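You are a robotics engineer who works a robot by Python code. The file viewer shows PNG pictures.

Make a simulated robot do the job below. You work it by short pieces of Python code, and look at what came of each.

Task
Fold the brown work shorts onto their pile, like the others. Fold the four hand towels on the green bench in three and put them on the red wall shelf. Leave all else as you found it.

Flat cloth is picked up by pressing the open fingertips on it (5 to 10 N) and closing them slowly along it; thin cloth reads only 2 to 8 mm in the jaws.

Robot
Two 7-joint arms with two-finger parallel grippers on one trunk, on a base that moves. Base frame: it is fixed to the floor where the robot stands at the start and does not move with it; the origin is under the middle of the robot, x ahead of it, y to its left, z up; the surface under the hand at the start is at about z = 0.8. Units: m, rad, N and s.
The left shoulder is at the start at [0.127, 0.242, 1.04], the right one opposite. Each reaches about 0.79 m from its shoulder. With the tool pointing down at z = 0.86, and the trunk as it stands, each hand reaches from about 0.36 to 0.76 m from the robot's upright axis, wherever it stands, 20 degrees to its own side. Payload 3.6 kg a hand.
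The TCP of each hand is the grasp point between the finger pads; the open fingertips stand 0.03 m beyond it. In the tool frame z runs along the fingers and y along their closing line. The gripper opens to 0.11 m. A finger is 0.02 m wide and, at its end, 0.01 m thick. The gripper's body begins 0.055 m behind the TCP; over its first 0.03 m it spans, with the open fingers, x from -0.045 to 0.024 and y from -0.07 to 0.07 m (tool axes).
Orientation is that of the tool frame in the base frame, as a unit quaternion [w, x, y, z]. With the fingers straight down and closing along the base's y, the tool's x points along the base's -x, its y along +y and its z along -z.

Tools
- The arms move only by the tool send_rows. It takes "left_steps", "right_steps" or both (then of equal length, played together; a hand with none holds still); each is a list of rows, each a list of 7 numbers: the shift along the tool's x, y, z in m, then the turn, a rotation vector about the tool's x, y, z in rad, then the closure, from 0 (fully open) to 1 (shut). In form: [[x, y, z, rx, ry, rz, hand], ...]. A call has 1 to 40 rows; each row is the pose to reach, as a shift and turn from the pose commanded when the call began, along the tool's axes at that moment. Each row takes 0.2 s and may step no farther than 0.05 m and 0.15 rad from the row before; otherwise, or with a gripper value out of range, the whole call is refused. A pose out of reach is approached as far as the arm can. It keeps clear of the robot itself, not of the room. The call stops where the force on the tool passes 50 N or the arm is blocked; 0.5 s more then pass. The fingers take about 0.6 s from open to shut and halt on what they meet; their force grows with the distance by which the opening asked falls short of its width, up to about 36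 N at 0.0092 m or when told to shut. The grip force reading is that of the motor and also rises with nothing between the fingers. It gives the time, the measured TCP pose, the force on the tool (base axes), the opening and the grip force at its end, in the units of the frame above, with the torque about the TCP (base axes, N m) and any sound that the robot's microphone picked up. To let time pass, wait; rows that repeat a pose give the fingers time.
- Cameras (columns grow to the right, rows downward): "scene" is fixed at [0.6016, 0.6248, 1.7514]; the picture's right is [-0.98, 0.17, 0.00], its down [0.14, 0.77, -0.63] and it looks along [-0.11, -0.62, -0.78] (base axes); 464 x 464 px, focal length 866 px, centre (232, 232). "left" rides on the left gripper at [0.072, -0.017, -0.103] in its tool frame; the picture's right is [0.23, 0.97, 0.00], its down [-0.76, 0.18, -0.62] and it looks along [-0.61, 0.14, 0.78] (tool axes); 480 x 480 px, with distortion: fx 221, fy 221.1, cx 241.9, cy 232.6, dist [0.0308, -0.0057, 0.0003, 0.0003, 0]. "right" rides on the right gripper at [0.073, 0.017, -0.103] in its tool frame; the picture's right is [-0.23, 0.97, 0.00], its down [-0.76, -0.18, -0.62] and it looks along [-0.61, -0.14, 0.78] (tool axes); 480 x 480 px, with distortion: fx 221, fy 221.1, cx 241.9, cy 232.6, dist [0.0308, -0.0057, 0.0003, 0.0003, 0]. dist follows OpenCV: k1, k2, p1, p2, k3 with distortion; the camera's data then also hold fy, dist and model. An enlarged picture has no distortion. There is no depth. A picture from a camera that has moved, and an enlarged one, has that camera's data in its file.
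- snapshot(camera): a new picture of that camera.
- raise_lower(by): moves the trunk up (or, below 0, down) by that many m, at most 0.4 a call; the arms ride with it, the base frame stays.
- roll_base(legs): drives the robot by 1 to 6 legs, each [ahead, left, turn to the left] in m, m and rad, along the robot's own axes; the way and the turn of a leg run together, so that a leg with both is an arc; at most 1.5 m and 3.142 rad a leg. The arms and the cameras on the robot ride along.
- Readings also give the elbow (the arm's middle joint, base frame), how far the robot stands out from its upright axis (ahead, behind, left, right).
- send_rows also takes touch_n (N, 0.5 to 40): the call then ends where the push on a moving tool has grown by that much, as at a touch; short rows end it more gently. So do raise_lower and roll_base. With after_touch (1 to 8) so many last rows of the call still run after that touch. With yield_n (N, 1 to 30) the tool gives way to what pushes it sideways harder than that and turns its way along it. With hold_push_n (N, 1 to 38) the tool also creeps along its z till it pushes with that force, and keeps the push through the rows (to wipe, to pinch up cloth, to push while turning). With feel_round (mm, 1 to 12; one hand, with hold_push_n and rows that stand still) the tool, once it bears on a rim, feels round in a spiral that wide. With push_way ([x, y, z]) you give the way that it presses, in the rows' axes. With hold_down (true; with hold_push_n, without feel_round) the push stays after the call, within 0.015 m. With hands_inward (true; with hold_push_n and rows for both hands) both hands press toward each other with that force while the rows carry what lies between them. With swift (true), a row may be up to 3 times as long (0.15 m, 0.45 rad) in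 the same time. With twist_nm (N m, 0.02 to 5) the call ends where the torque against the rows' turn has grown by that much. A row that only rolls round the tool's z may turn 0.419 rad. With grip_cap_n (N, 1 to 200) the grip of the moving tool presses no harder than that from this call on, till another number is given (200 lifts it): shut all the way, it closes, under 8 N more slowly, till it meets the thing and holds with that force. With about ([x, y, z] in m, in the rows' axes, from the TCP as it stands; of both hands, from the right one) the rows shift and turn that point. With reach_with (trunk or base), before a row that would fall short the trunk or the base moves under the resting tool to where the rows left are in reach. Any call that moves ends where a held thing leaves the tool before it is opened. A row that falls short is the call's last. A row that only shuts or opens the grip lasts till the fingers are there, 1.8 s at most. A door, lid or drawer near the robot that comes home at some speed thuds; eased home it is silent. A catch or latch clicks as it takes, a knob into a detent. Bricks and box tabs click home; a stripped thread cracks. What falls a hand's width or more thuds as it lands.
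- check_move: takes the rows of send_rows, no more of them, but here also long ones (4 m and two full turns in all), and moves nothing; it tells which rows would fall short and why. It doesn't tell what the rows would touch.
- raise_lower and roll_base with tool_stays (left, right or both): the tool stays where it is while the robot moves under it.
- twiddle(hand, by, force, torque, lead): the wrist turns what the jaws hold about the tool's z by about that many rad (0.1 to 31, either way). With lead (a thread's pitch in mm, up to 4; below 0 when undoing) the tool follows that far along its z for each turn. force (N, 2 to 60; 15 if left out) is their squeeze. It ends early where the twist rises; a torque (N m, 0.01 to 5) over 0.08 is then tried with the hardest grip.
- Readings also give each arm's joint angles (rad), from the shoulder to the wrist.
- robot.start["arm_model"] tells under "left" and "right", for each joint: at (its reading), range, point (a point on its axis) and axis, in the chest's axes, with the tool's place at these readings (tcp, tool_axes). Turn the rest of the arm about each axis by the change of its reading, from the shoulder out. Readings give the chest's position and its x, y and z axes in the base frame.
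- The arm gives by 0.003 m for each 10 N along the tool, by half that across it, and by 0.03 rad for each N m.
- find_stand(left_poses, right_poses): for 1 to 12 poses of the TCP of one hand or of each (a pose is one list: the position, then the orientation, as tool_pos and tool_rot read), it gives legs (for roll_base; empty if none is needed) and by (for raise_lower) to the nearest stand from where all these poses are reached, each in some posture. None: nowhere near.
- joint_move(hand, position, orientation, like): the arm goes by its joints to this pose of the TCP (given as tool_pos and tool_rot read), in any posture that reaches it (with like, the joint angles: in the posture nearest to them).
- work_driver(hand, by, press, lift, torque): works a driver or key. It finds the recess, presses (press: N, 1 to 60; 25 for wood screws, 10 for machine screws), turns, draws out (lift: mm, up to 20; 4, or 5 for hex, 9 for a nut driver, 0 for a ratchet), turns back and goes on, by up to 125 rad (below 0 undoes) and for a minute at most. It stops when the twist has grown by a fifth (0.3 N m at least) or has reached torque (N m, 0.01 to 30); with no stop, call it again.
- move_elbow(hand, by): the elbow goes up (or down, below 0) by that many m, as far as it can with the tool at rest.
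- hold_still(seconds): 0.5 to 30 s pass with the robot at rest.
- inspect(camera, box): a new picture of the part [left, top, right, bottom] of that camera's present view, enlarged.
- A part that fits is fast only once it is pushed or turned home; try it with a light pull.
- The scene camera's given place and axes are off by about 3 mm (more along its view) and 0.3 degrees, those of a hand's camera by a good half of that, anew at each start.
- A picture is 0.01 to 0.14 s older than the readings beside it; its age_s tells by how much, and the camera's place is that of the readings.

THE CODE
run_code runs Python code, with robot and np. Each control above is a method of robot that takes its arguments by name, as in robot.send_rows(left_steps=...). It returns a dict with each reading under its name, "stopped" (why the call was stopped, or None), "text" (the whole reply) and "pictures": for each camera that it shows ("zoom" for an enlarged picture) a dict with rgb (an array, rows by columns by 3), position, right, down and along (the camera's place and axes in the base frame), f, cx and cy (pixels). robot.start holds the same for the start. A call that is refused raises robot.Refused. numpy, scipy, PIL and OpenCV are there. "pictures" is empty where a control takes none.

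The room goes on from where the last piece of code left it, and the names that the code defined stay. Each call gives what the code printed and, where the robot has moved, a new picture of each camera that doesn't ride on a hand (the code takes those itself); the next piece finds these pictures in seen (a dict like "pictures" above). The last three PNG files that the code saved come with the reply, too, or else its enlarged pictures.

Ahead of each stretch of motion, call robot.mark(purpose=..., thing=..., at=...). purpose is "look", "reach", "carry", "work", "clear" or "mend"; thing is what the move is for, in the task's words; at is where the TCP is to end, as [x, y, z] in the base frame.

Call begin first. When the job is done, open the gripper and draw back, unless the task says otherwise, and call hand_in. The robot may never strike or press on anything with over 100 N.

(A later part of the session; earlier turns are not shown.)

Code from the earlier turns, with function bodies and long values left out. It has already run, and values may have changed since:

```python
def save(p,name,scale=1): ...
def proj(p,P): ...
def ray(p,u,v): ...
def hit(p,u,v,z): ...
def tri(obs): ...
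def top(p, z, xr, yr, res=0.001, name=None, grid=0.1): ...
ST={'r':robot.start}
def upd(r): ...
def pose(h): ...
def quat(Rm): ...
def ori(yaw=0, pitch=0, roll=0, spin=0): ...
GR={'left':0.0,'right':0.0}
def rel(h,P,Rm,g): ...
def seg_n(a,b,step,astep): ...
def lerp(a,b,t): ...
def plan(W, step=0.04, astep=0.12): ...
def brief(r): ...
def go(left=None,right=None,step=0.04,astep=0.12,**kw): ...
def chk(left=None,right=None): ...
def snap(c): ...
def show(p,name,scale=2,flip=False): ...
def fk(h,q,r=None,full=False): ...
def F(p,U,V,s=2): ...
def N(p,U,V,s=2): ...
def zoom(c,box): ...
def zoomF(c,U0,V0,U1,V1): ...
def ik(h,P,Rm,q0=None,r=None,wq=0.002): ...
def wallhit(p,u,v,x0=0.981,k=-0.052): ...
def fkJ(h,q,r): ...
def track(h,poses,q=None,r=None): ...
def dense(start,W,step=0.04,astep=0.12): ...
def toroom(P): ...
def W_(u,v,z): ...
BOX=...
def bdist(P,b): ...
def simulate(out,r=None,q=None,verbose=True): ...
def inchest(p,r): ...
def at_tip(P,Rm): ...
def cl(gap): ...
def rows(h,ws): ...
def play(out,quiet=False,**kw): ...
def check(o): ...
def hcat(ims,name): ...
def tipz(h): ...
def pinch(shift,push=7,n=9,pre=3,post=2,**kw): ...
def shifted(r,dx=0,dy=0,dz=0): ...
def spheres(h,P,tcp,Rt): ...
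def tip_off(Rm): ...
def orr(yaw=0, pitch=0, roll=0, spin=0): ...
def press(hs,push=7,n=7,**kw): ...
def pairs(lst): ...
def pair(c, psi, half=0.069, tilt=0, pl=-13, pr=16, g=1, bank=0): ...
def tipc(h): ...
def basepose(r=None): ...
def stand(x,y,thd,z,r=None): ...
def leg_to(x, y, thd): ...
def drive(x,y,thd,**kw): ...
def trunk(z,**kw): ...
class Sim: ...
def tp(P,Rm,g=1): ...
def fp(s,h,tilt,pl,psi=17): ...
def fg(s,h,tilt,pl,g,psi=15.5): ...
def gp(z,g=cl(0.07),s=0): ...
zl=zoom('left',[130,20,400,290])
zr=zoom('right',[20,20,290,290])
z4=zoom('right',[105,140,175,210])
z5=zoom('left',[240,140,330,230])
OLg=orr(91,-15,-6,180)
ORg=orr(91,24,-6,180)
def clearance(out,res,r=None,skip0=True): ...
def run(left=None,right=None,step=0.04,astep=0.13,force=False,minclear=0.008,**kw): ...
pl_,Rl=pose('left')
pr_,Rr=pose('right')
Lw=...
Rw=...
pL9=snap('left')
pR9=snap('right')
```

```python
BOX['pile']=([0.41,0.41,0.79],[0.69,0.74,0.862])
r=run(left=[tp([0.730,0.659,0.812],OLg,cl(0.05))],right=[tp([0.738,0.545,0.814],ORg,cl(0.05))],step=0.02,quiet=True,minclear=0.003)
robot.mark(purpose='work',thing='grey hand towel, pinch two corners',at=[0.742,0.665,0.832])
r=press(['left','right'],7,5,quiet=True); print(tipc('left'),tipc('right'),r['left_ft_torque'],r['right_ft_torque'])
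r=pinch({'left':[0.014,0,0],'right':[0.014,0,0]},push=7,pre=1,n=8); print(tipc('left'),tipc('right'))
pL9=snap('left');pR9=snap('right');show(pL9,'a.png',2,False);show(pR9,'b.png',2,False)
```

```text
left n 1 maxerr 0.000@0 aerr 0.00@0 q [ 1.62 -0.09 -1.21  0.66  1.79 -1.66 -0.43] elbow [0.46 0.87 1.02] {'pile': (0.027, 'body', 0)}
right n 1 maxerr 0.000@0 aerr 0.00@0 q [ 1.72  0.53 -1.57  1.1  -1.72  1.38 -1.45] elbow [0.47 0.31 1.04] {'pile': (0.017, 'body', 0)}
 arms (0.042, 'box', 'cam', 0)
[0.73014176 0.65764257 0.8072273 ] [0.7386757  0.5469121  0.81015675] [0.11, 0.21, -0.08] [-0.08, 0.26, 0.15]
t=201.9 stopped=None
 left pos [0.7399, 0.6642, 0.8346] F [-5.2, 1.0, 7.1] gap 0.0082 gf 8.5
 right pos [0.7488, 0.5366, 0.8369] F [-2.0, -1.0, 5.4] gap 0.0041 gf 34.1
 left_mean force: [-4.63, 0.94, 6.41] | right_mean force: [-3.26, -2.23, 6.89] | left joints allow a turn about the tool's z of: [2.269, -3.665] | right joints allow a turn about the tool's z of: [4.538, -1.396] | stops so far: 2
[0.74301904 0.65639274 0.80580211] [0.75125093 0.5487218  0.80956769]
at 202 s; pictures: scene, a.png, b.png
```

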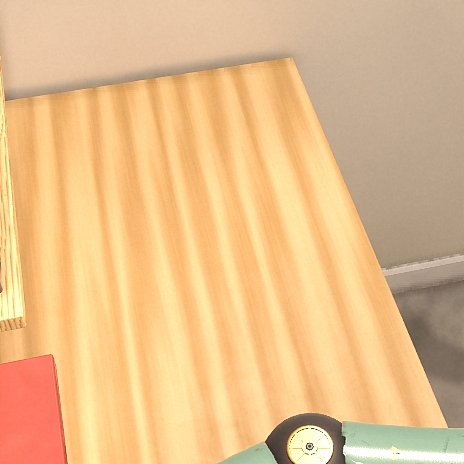

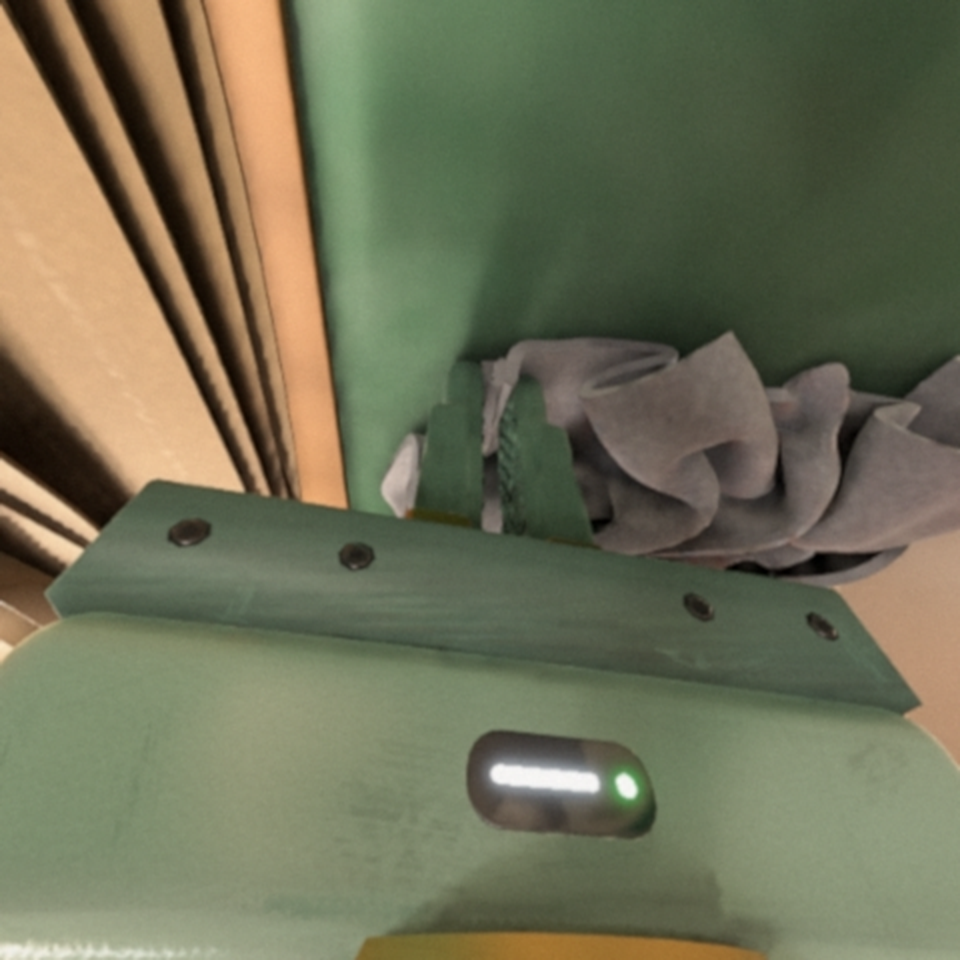

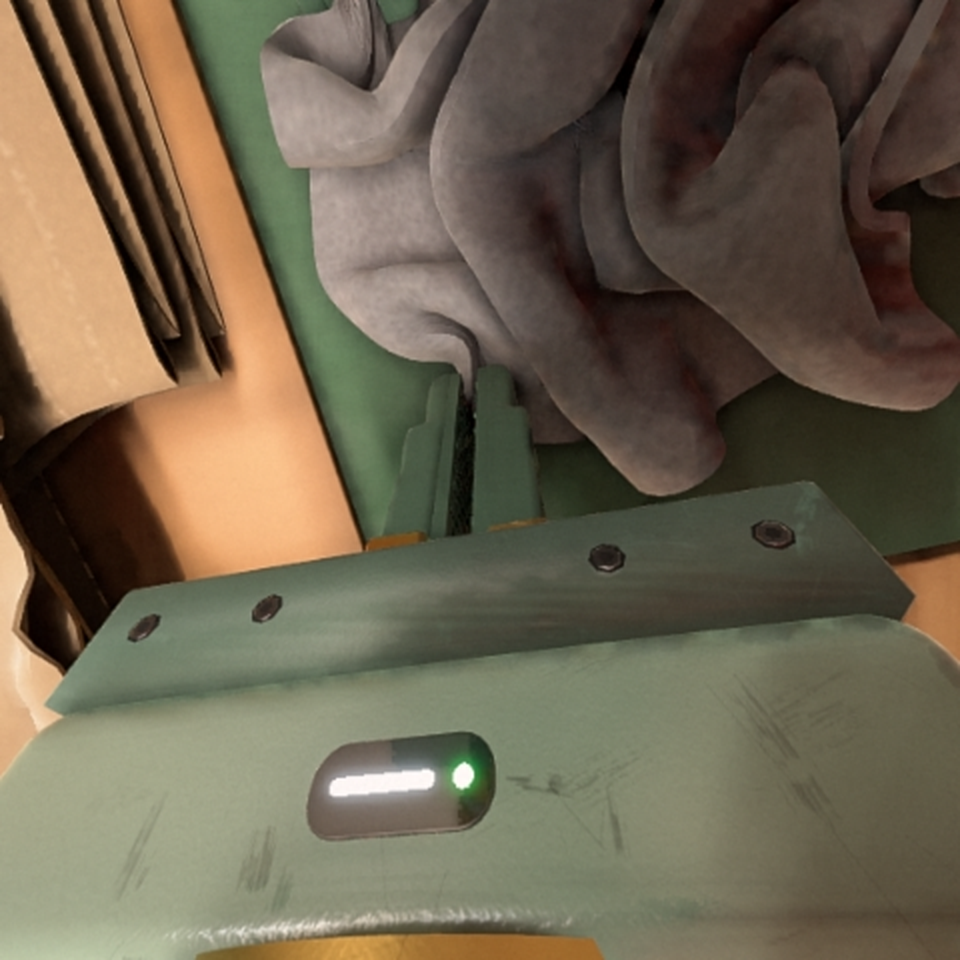

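```python
BOX['pile']=([0.41,0.41,0.79],[0.69,0.74,0.868])
robot.mark(purpose='carry',thing='grey hand towel, to the table to fold it',at=[0.55,0.16,1.35])
H1=pairs([pair([0.745,0.60,0.85],91,0.06,-10,pl=-15,pr=24),pair([0.755,0.58,0.905],91,0.08,-30,pl=-10,pr=18),pair([0.765,0.55,0.915],91,0.095,-42,pl=-8,pr=12)])
r=run(**H1,step=0.025)
pL9=snap('left');pR9=snap('right');show(pL9,'a.png',2,False);show(pR9,'b.png',2,False)
```

```text
left n 7 maxerr 0.000@0 aerr 0.00@0 q [ 1.72  0.07 -1.38  1.26  1.23 -1.5   0.  ] elbow [0.47 0.92 1.04] {'red': (-0.004, 'wrist', 4), 'pile': (0.038, 'body', 0)}
right n 7 maxerr 0.000@2 aerr 0.00@2 q [ 1.86  0.89 -1.61  1.68 -2.28  1.07 -0.96] elbow [0.41 0.21 1.08] {'red': (0.004, 'wrist', 4), 'pile': (0.028, 'body', 0)}
 arms (0.042, 'box', 'cam', 0)
NOT RUN: too near (-0.0036, 'left', 'red', 4)
Traceback (most recent call last):
  File "code67", line 5, in <module>
    r=run(**H1,step=0.025)
  File "code65", line 20, in run
    print('NOT RUN: too near',w); raise RuntimeError('too near')
                                  ^^^^^^^^^^^^^^^^^^^^^^^^^^^^^^
RuntimeError: too near
at 202 s; pictures: none, as the robot has not moved
```

```python
H1=pairs([pair([0.748,0.60,0.84],91,0.06,-12,pl=-15,pr=24),pair([0.755,0.585,0.875],91,0.078,-32,pl=-12,pr=20),pair([0.765,0.555,0.905],91,0.095,-48,pl=-8,pr=12)])
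r=run(**H1,step=0.025)
pL9=snap('left');pR9=snap('right');show(pL9,'a.png',2,False);show(pR9,'b.png',2,False)
```

```text
left n 8 maxerr 0.000@2 aerr 0.00@1 q [ 1.67  0.11 -1.42  1.36  1.07 -1.45  0.07] elbow [0.46 0.93 1.03] {'red': (0.031, 'wrist', 3), 'pile': (0.033, 'body', 0)}
right n 8 maxerr 0.000@2 aerr 0.00@2 q [ 1.79  0.92 -1.6   1.75 -2.46  0.99 -0.81] elbow [0.4  0.21 1.07] {'red': (0.04, 'wrist', 4), 'pile': (0.022, 'body', 0)}
 arms (0.041, 'box', 'cam', 0)
t=204.2 stopped=None
 left pos [0.743, 0.6535, 0.922] F [-0.2, -1.2, 0.0] gap 0.0082 gf 8.8
 right pos [0.7465, 0.4538, 0.9216] F [0.5, 0.0, -0.1] gap 0.0041 gf 34.4
 left joints allow a turn about the tool's z of: [3.316, -3.665] | right joints allow a turn about the tool's z of: [4.363, -2.967] | stops so far: 2
at 204 s; pictures: scene, a.png, b.png
```

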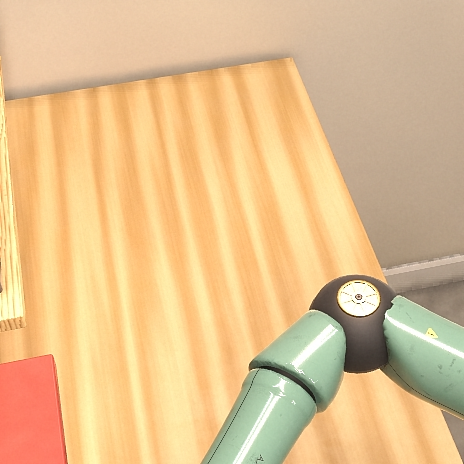

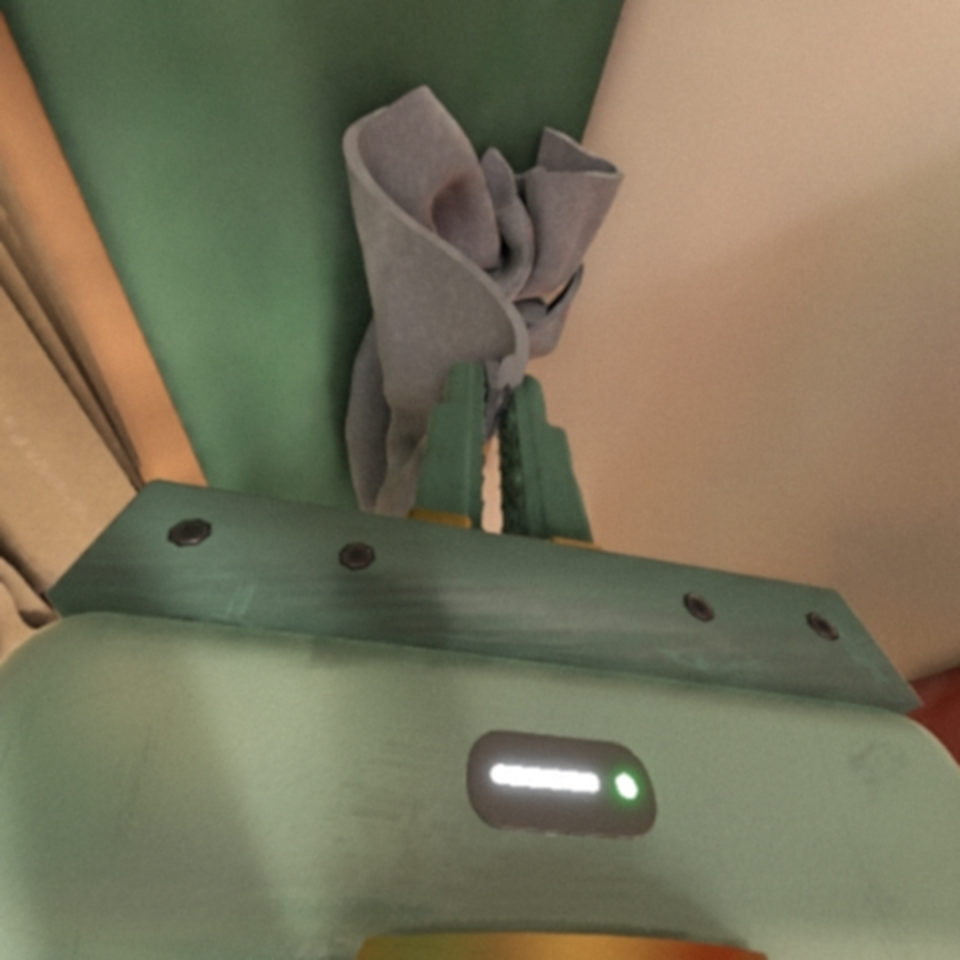

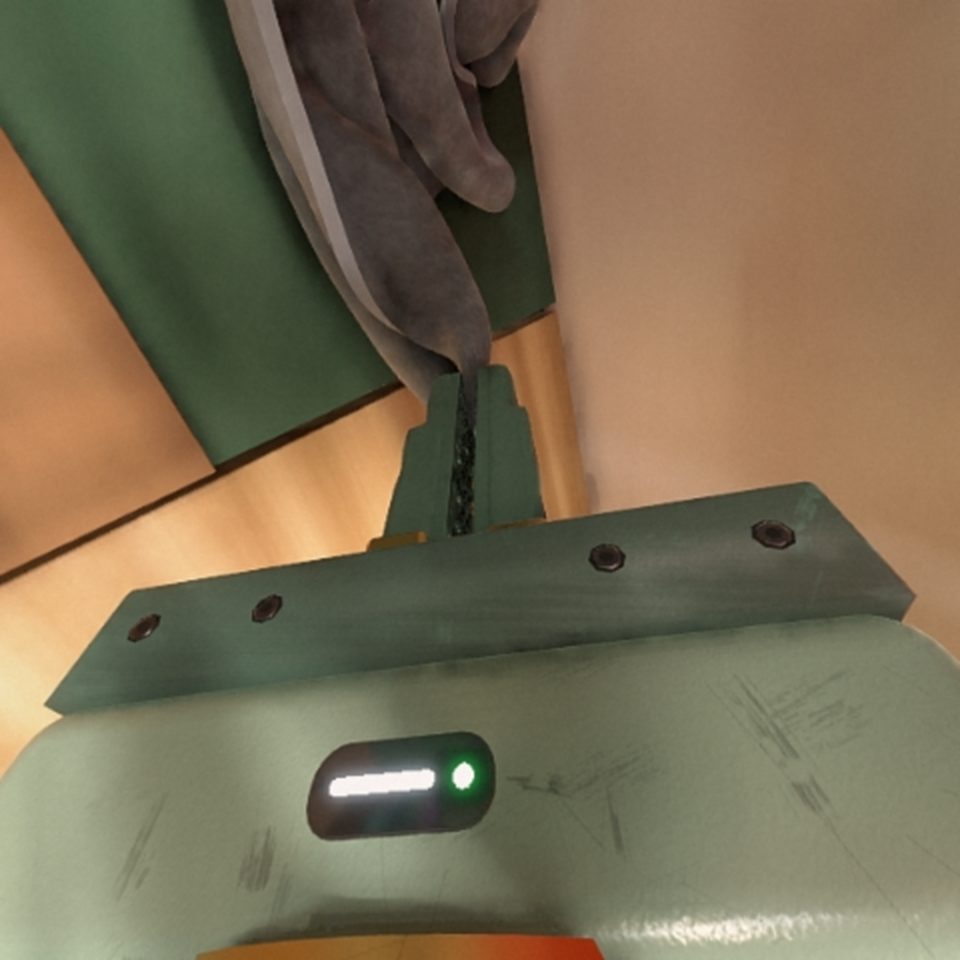

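```python
drive(0.0,0.655,3,tool_stays='both')
drive(0.026,0.14,3)
brief(ST['r']); print(ST['r']['right_elbow'],ST['r']['stands out'])
pS8=snap('scene');pL9=snap('left');pR9=snap('right');show(pL9,'a.png',2,False);show(pR9,'b.png',2,False)
```

```text
base [0.001 0.655] 3.0 z 1.0796 stopped None []
base [0.028 0.141] 3.4 z 1.0798 stopped None []
t=209.7 stopped=None
 left pos [0.771, 0.1451, 0.9218] F [0.1, -1.4, 0.1] gap 0.0082 gf 9.2
 right pos [0.7757, -0.0546, 0.9208] F [0.5, -0.3, 0.0] gap 0.0041 gf 34.3
 stops so far: 2
[0.41, -0.276, 1.0589] [0.77, 0.31, 0.3, 0.51]
at 210 s; pictures: scene, a.png, b.png
```

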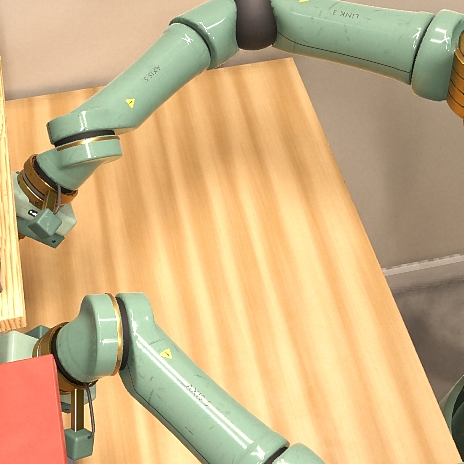

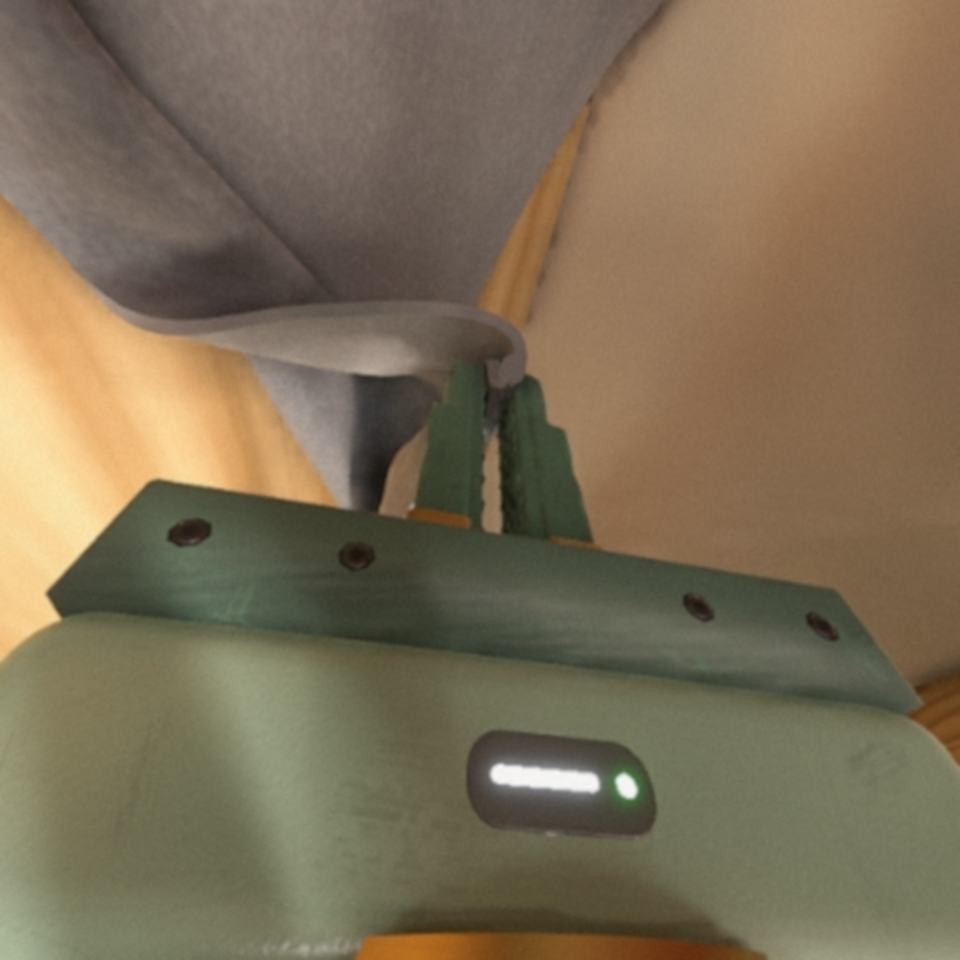

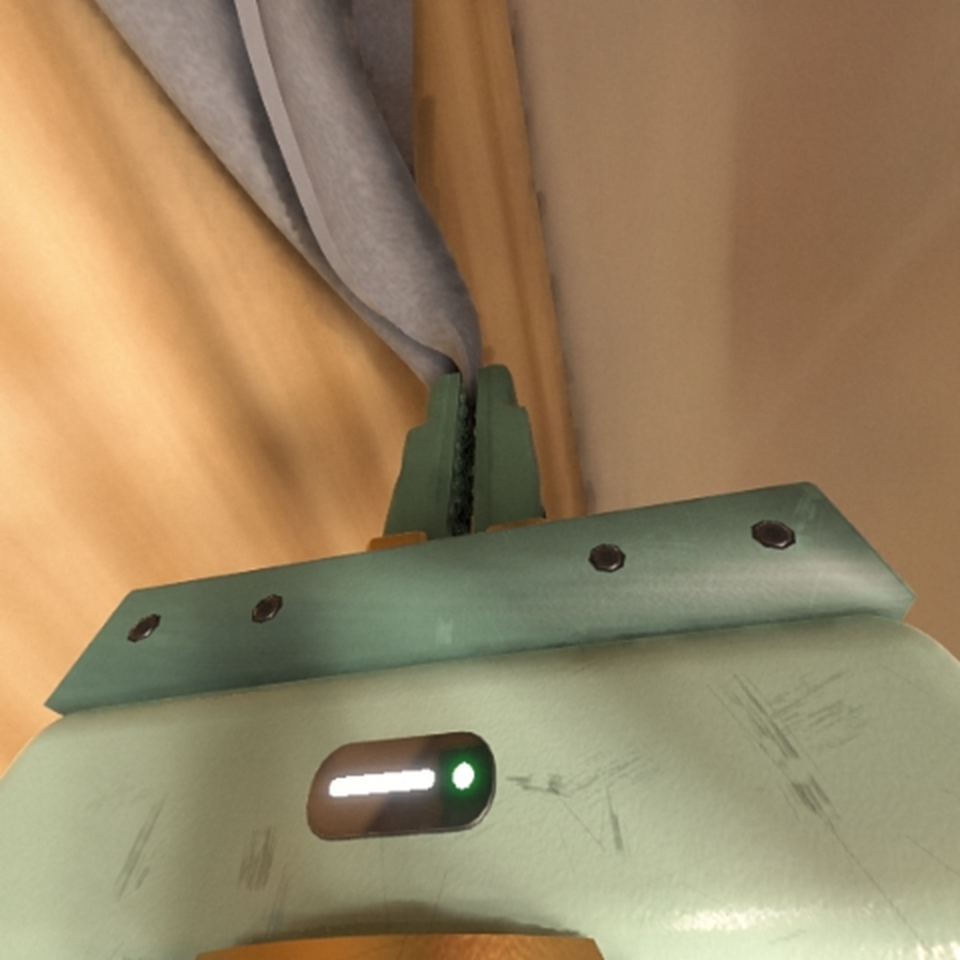

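```python
H2=pairs([pair([0.66,0.02,0.95],92,0.098,-42,pl=-8,pr=12),pair([0.57,0.03,1.06],92,0.10,-25,pl=-8,pr=12)])
r=run(**H2,step=0.035,quiet=True)
trunk(1.36); brief(ST['r'])
pS8=snap('scene');pL9=snap('left');pR9=snap('right');show(pL9,'a.png',2,False);show(pR9,'b.png',2,False);show(pS8,'c.png')
```

```text
left n 10 maxerr 0.000@0 aerr 0.00@0 q [ 2.07  0.15 -1.25  1.63  2.14 -2.13  0.57] elbow [0.43 0.42 1.16] {}
right n 10 maxerr 0.000@0 aerr 0.00@0 q [ 2.28  1.06 -1.5   1.99 -1.97  1.79 -1.17] elbow [ 0.33 -0.34  1.15] {}
chest [0.0432, 0.1425, 1.3588] stopped None []
t=216.9 stopped=None
 left pos [0.5535, 0.1338, 1.3656] F [0.0, -0.8, -0.1] gap 0.0082 gf 9.5
 right pos [0.5609, -0.0763, 1.3655] F [0.5, -0.2, -0.1] gap 0.0041 gf 34.3
 stops so far: 2
at 219 s; pictures: scene, a.png, b.png, c.png
```

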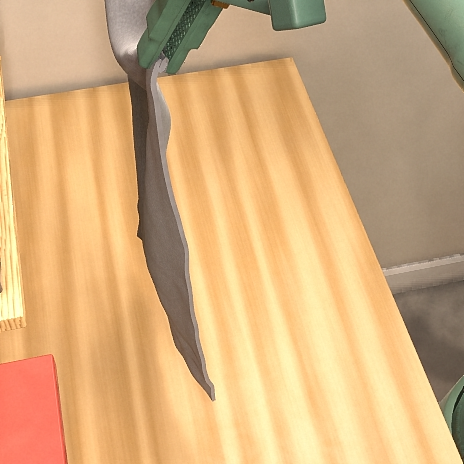

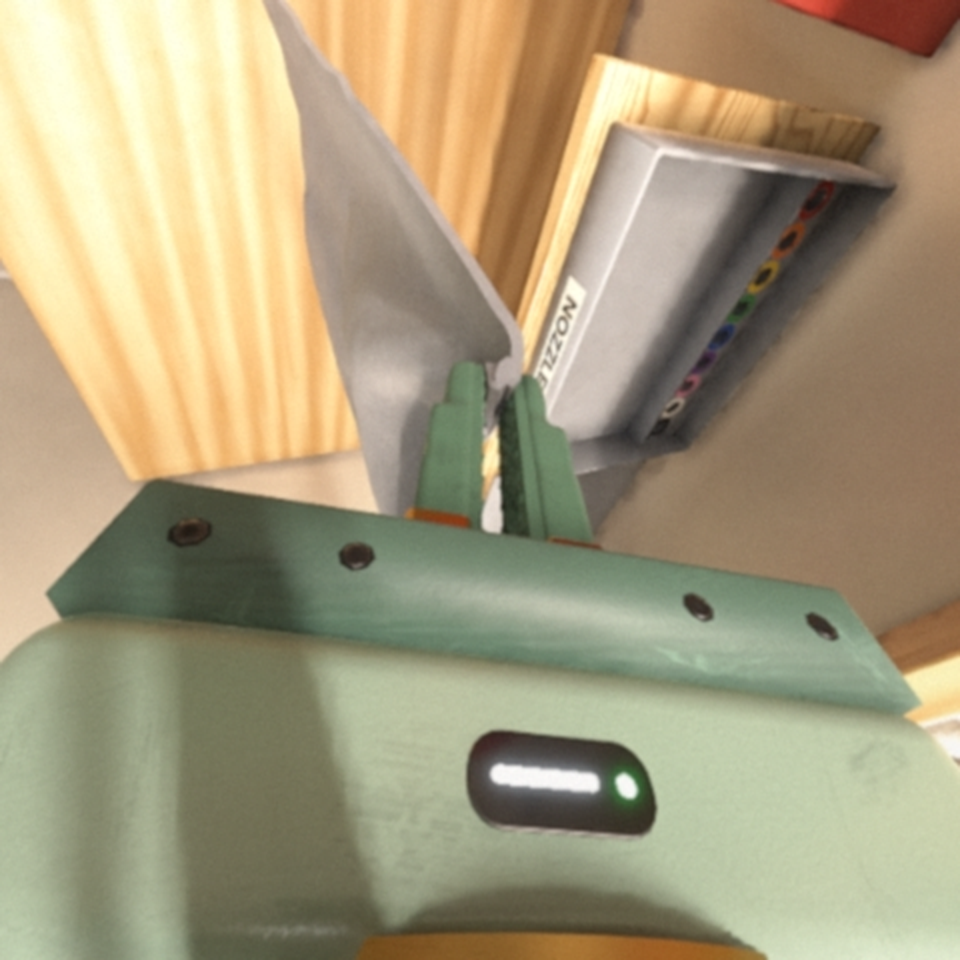

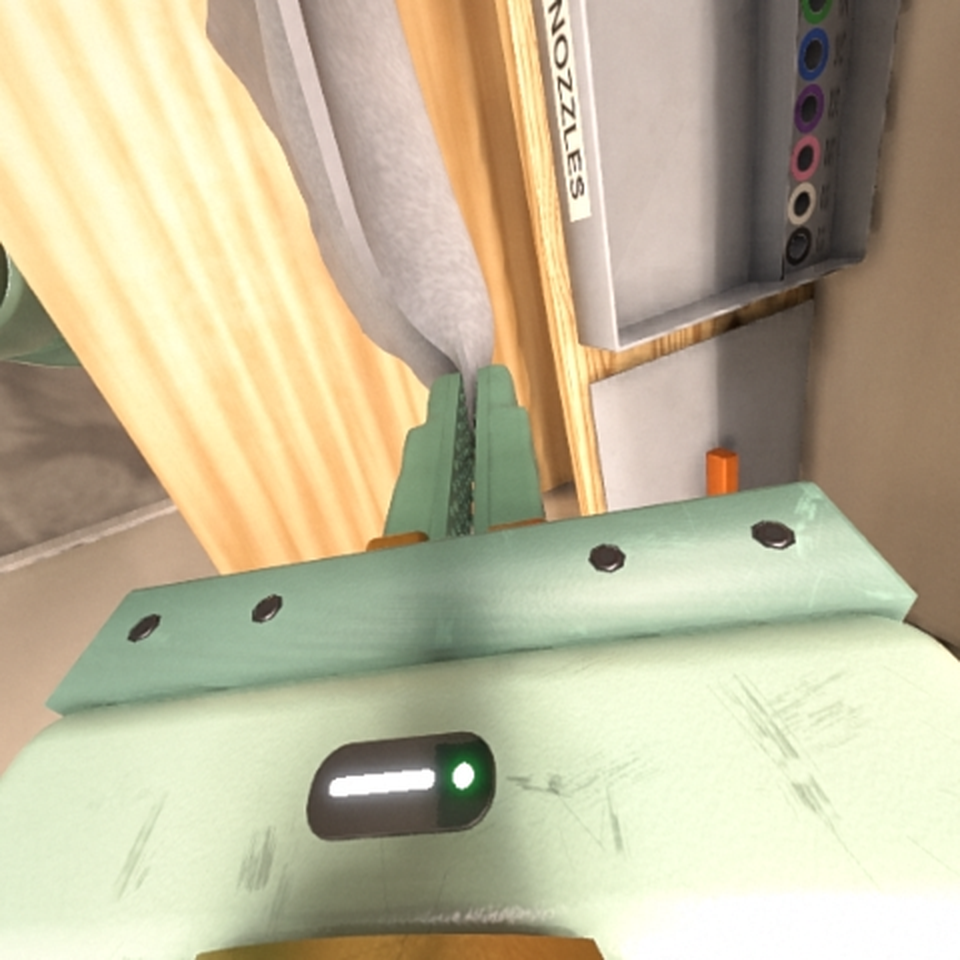

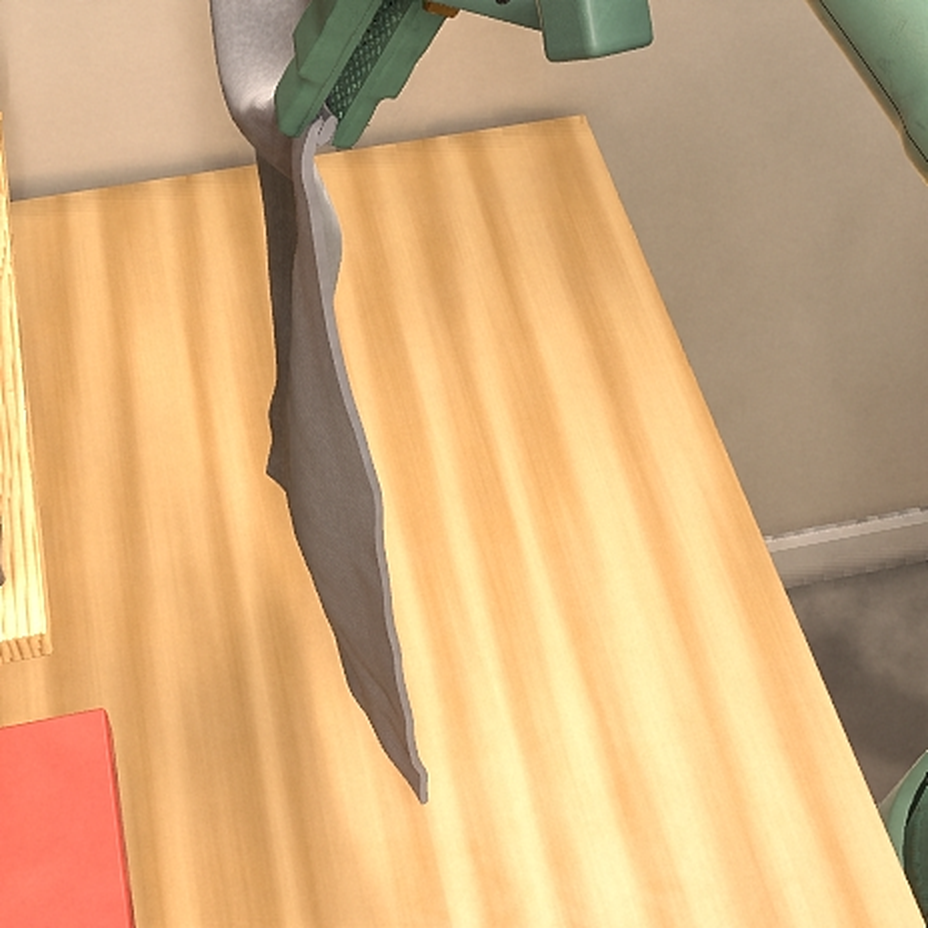

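```python
for z in (0.82,0.85,0.88,0.91): print(z,np.round(hit(*N(pS8,425,800),z),3),np.round(hit(*N(pS8,268,472),z),3))
print('right bottom',tri([N(pS8,268,472),N(pR9,206,33)]))
print('left bottom',tri([N(pS8,425,800),N(pL9,262,-8)]))
c=(tipc('left')+tipc('right'))/2
robot.mark(purpose='work',thing='grey hand towel, spread it and lay it on the table',at=[0.40,0.15,1.0])
r=run(**pairs([pair([0.60,0.03,1.335],92,0.115,-25,pl=-5,pr=8)]),step=0.008)
pS8=snap('scene');pL9=snap('left');pR9=snap('right');show(pR9,'b.png',2,False);show(pS8,'c.png')
```

```text
0.82 [0.539 0.136 0.82 ] [ 0.605 -0.13   0.82 ]
0.85 [0.541 0.152 0.85 ] [ 0.605 -0.105  0.85 ]
0.88 [0.543 0.168 0.88 ] [ 0.605 -0.081  0.88 ]
0.91 [0.545 0.184 0.91 ] [ 0.605 -0.057  0.91 ]
right bottom (array([0.56607   , 0.11044987, 1.11619866]), array([0.0382, 0.0382]))
left bottom (array([0.54549993, 0.17371494, 0.89234881]), array([0.0014, 0.0014]))
left n 5 maxerr 0.000@0 aerr 0.00@0 q [ 1.9   0.06 -1.43  1.14  2.04 -1.88  0.08] elbow [0.35 0.39 1.45] {}
right n 5 maxerr 0.000@0 aerr 0.00@0 q [ 1.95  0.84 -1.51  1.55 -2.09  1.78 -1.4 ] elbow [ 0.31 -0.3   1.44] {}
t=220.5 stopped=None
 left pos [0.5821, 0.1442, 1.3627] F [0.2, -8.1, -0.3] gap 0.0078 gf 8.1
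 right pos [0.5917, -0.0866, 1.3632] F [0.0, 7.4, 0.1] gap 0.0041 gf 34.1
 left joints allow a turn about the tool's z of: [3.142, -3.491] | right joints allow a turn about the tool's z of: [4.712, -1.571] | stops so far: 2
at 222 s; pictures: scene, b.png, c.png
```

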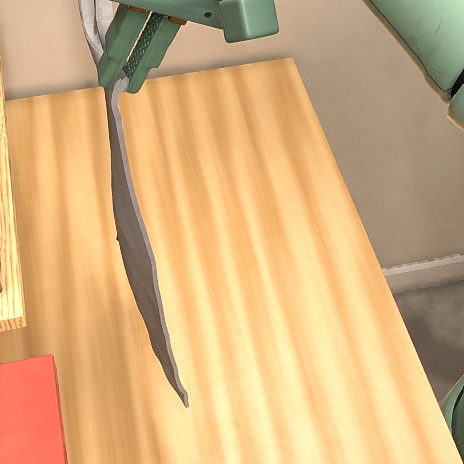

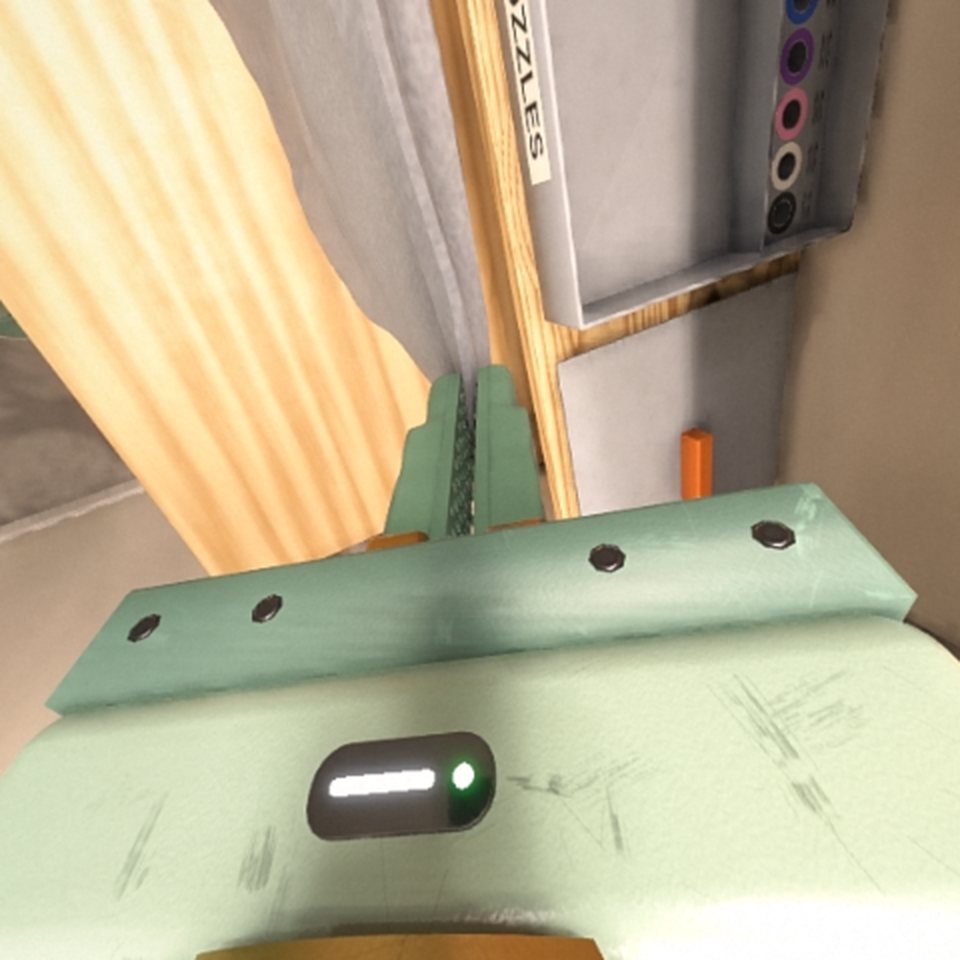

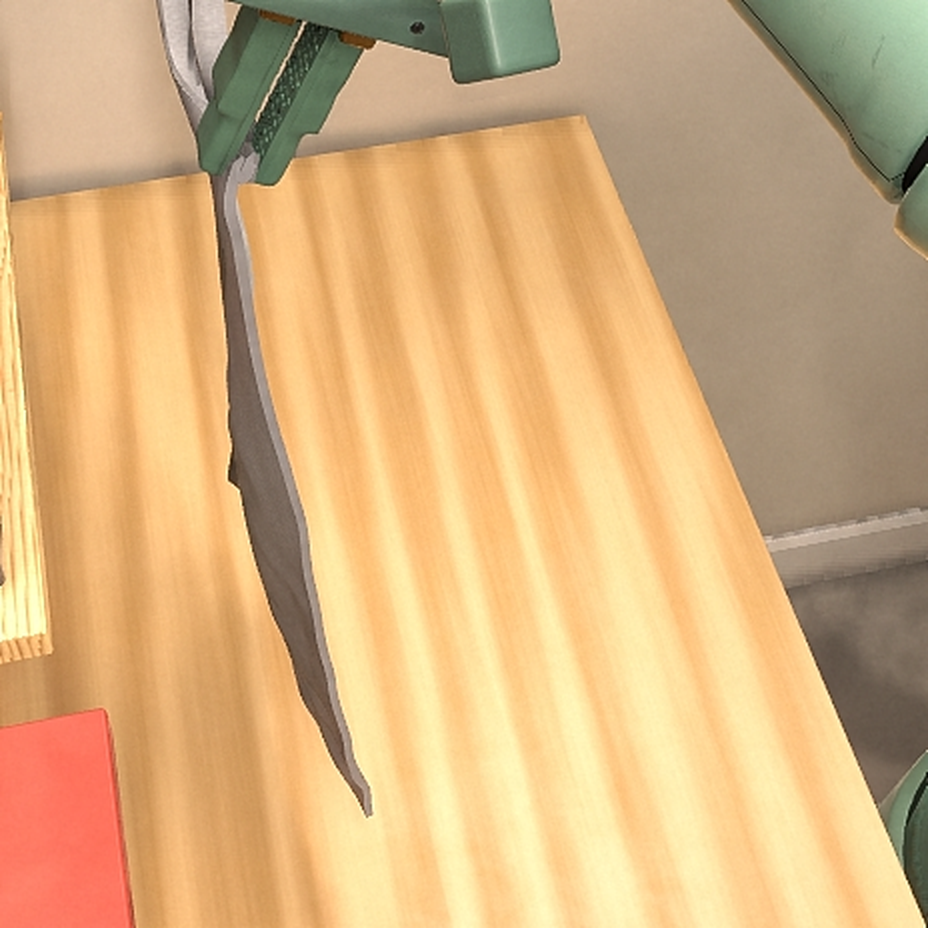

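```python
HALF=0.106
def tw(x,z,tilt,y=0.03,g=1,half=None,psi=92,pl=-4,pr=6): return pair([x,y,z],psi,half or HALF,tilt,pl=pl,pr=pr,g=g)
for bx,tz in ((-0.04,1.2),(-0.07,1.17),(-0.02,1.22)):
    print('---',bx,tz)
    S_=Sim(); S_.go(**pairs([tw(0.635,1.30,-35)])); S_.stand(bx,0.12,2,stay=True); S_.stand(z=tz,stay=True)
    S_.go(**pairs([tw(0.635,1.24,-35),tw(0.56,1.17,-30),tw(0.42,1.03,-15),tw(0.335,0.945,-5)]))
    S_.go(**pairs([tw(0.37,0.92,8),tw(0.43,0.865,25),tw(0.45,0.835,32)]))
```

```text
--- -0.04 1.2
left n 2 maxerr 0.000@1 aerr 0.00@1 q [ 1.82  0.04 -1.48  1.19  1.72 -1.7   0.07] elbow [0.35 0.39 1.43] {}
right n 2 maxerr 0.000@1 aerr 0.00@1 q [ 1.83  0.85 -1.5   1.63 -2.24  1.55 -1.22] elbow [ 0.31 -0.3   1.41] {}
stand [-0.04  0.12  2.    1.36] err 0.000 {'left': [0.61, 0.14, 1.32], 'right': [0.62, -0.08, 1.32]}
left n 1 maxerr 0.000@0 aerr 0.00@0 q [ 1.78 -0.04 -1.43  0.8   1.66 -1.58 -0.26] elbow [0.29 0.33 1.42] {}
right n 1 maxerr 0.000@0 aerr 0.00@0 q [ 1.8   0.58 -1.49  1.22 -2.19  1.47 -1.36] elbow [ 0.28 -0.26  1.41] {}
stand [-0.04  0.12  2.    1.2 ] err 0.000 {'left': [0.61, 0.14, 1.32], 'right': [0.62, -0.08, 1.32]}
left n 1 maxerr 0.000@0 aerr 0.00@0 q [ 2.19 -0.21 -1.27  0.41  1.87 -1.86 -0.38] elbow [0.29 0.28 1.34] {}
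right n 1 maxerr 0.000@0 aerr 0.00@0 q [ 2.21  0.49 -1.5   1.02 -2.13  1.79 -1.61] elbow [ 0.3  -0.23  1.34] {}
left n 13 maxerr 0.000@0 aerr 0.00@0 q [ 1.67  0.3  -1.65  2.05  1.94 -1.76  0.74] elbow [0.33 0.44 1.18] {}
right n 13 maxerr 0.000@0 aerr 0.00@0 q [ 1.63  1.07 -1.62  2.36 -2.24  1.66 -0.77] elbow [ 0.22 -0.37  1.18] {}
left n 6 maxerr 0.001@5 aerr 0.00@5 q [ 1.39 -0.29 -1.57  0.19  2.5  -2.17 -0.3 ] elbow [0.3  0.26 1.11] {}
right n 6 maxerr 0.000@4 aerr 0.00@4 q [ 1.51  0.43 -1.84  0.95 -1.8   1.97 -1.72] elbow [ 0.33 -0.21  1.13] {}
--- -0.07 1.17
left n 2 maxerr 0.000@1 aerr 0.00@1 q [ 1.82  0.04 -1.48  1.19  1.72 -1.7   0.07] elbow [0.35 0.39 1.43] {}
right n 2 maxerr 0.000@1 aerr 0.00@1 q [ 1.83  0.85 -1.5   1.63 -2.24  1.55 -1.22] elbow [ 0.31 -0.3   1.41] {}
stand [-0.07  0.12  2.    1.36] err 0.000 {'left': [0.61, 0.14, 1.32], 'right': [0.62, -0.08, 1.32]}
left n 1 maxerr 0.000@0 aerr 0.00@0 q [ 1.8  -0.26 -1.38  0.3   1.65 -1.46 -0.59] elbow [0.25 0.26 1.42] {}
right n 1 maxerr 0.000@0 aerr 0.00@0 q [ 1.79  0.48 -1.49  1.   -2.15  1.44 -1.47] elbow [ 0.26 -0.23  1.41] {}
stand [-0.07  0.12  2.    1.17] err 0.018 {'left': [0.6, 0.14, 1.32], 'right': [0.62, -0.08, 1.32]}
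left n 1 maxerr 0.000@0 aerr 0.00@0 q [ 2.22 -0.25 -1.06  0.32  1.65 -1.84 -0.46] elbow [0.26 0.27 1.32] {}
right n 1 maxerr 0.000@0 aerr 0.00@0 q [ 2.28  0.33 -1.52  0.68 -2.11  1.82 -1.8 ] elbow [ 0.28 -0.18  1.33] {}
left n 13 maxerr 0.177@12 aerr 0.39@12 q [ 1.64 -0.34 -1.28  0.18  2.2  -2.25 -0.25] elbow [0.29 0.24 1.15] {}
right n 13 maxerr 0.000@0 aerr 0.00@0 q [ 1.74  1.04 -1.58  2.29 -2.16  1.72 -0.85] elbow [ 0.21 -0.37  1.17] {}
 arms (0.05, 'box', 'cam', 3)
left n 8 maxerr 0.110@3 aerr 0.28@3 q [ 1.41 -0.27 -1.03  0.27  2.1  -2.35 -0.15] elbow [0.29 0.27 1.09] {}
right n 8 maxerr 0.000@6 aerr 0.00@6 q [ 1.59  0.38 -1.86  0.85 -1.81  2.07 -1.82] elbow [ 0.32 -0.2   1.12] {}
 arms (0.048, 'box', 'cam', 6)
--- -0.02 1.22
left n 2 maxerr 0.000@1 aerr 0.00@1 q [ 1.82  0.04 -1.48  1.19  1.72 -1.7   0.07] elbow [0.35 0.39 1.43] {}
right n 2 maxerr 0.000@1 aerr 0.00@1 q [ 1.83  0.85 -1.5   1.63 -2.24  1.55 -1.22] elbow [ 0.31 -0.3   1.41] {}
stand [-0.02  0.12  2.    1.36] err 0.000 {'left': [0.61, 0.14, 1.32], 'right': [0.62, -0.08, 1.32]}
left n 1 maxerr 0.000@0 aerr 0.00@0 q [ 1.79  0.03 -1.45  0.98  1.68 -1.63 -0.14] elbow [0.31 0.36 1.42] {}
right n 1 maxerr 0.000@0 aerr 0.00@0 q [ 1.81  0.64 -1.5   1.35 -2.21  1.5  -1.3 ] elbow [ 0.29 -0.27  1.41] {}
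stand [-0.02  0.12  2.    1.22] err 0.000 {'left': [0.61, 0.14, 1.32], 'right': [0.62, -0.08, 1.32]}
left n 1 maxerr 0.000@0 aerr 0.00@0 q [ 2.12 -0.06 -1.32  0.78  1.91 -1.9  -0.16] elbow [0.32 0.33 1.35] {}
right n 1 maxerr 0.000@0 aerr 0.00@0 q [ 2.17  0.57 -1.49  1.2  -2.15  1.78 -1.5 ] elbow [ 0.31 -0.26  1.35] {}
left n 13 maxerr 0.000@0 aerr 0.00@0 q [ 1.64  0.29 -1.71  2.09  1.87 -1.7   0.77] elbow [0.34 0.44 1.2 ] {}
right n 13 maxerr 0.000@0 aerr 0.00@12 q [ 1.57  1.08 -1.65  2.4  -2.31  1.63 -0.72] elbow [ 0.23 -0.37  1.19] {}
left n 6 maxerr 0.000@4 aerr 0.00@4 q [ 1.34 -0.17 -1.61  0.47  2.48 -2.06 -0.23] elbow [0.32 0.29 1.11] {}
right n 6 maxerr 0.000@4 aerr 0.00@4 q [ 1.45  0.46 -1.83  1.02 -1.8   1.91 -1.66] elbow [ 0.34 -0.22  1.14] {}
at 222 s; pictures: none, as the robot has not moved
```

```python
T1=pairs([tw(0.635,1.30,-32)])
T2=pairs([tw(0.637,1.245,-32),tw(0.56,1.17,-25),tw(0.42,1.03,-8),tw(0.345,0.955,6)])
S_=Sim(); S_.go(**T1); S_.stand(z=1.2,stay=True); S_.go(**T2); S_.go(**pairs([tw(0.38,0.92,15),tw(0.43,0.865,27),tw(0.45,0.835,32)]))
r=run(**T1,step=0.02,quiet=True); trunk(1.2,tool_stays='both')
r=run(**T2,step=0.022)
pS8=snap('scene');pL9=snap('left');pR9=snap('right');show(pL9,'a.png',2,False);show(pS8,'b.png');top(pS8,0.805,(0.25,0.75),(-0.2,0.25),0.0006,'c.png',0.05)
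```

```text
left n 2 maxerr 0.000@1 aerr 0.00@1 q [ 1.82  0.02 -1.46  1.12  1.78 -1.73  0.03] elbow [0.35 0.38 1.43] {}
right n 2 maxerr 0.000@1 aerr 0.00@1 q [ 1.84  0.82 -1.51  1.58 -2.2   1.59 -1.27] elbow [ 0.32 -0.29  1.41] {}
stand [0.03 0.14 3.41 1.2 ] err 0.000 {'left': [0.62, 0.14, 1.33], 'right': [0.62, -0.08, 1.33]}
left n 1 maxerr 0.000@0 aerr 0.00@0 q [ 2.21 -0.09 -1.32  0.85  2.09 -2.03  0.01] elbow [0.35 0.35 1.35] {}
right n 1 maxerr 0.000@0 aerr 0.00@0 q [ 2.28  0.72 -1.5   1.37 -2.14  1.94 -1.52] elbow [ 0.34 -0.27  1.34] {}
left n 13 maxerr 0.000@2 aerr 0.00@2 q [ 1.7   0.2  -1.65  2.03  2.13 -1.69  0.75] elbow [0.39 0.44 1.19] {}
right n 13 maxerr 0.000@9 aerr 0.00@9 q [ 1.66  1.2  -1.62  2.45 -2.06  1.75 -0.85] elbow [ 0.27 -0.37  1.19] {}
left n 5 maxerr 0.000@4 aerr 0.00@4 q [ 1.38 -0.02 -1.64  0.96  2.47 -1.95  0.03] elbow [0.38 0.37 1.09] {}
right n 5 maxerr 0.000@4 aerr 0.00@4 q [ 1.49  0.73 -1.8   1.44 -1.82  1.85 -1.45] elbow [ 0.37 -0.27  1.13] {}
left n 3 maxerr 0.000@2 aerr 0.00@2 q [ 1.82  0.02 -1.46  1.12  1.79 -1.73  0.03] elbow [0.35 0.38 1.43] {}
right n 3 maxerr 0.000@2 aerr 0.00@2 q [ 1.84  0.82 -1.51  1.58 -2.2   1.59 -1.27] elbow [ 0.32 -0.29  1.41] {}
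chest [0.0778, 0.1444, 1.2017] stopped None []
left n 22 maxerr 0.000@0 aerr 0.00@0 q [ 1.7   0.2  -1.66  2.03  2.13 -1.68  0.73] elbow [0.39 0.44 1.2 ] {}
right n 22 maxerr 0.000@0 aerr 0.00@0 q [ 1.66  1.2  -1.63  2.44 -2.07  1.74 -0.85] elbow [ 0.27 -0.37  1.19] {}
t=232.5 stopped=None
 left pos [0.3463, 0.1375, 0.9827] F [0.2, 0.0, 0.9] gap 0.0078 gf 7.9
 right pos [0.3529, -0.0786, 0.9831] F [0.4, -0.4, 0.0] gap 0.0041 gf 33.7
 left joints allow a turn about the tool's z of: [4.363, -3.316] | right joints allow a turn about the tool's z of: [4.363, -2.269] | stops so far: 2
at 233 s; pictures: scene, a.png, b.png, c.png
```

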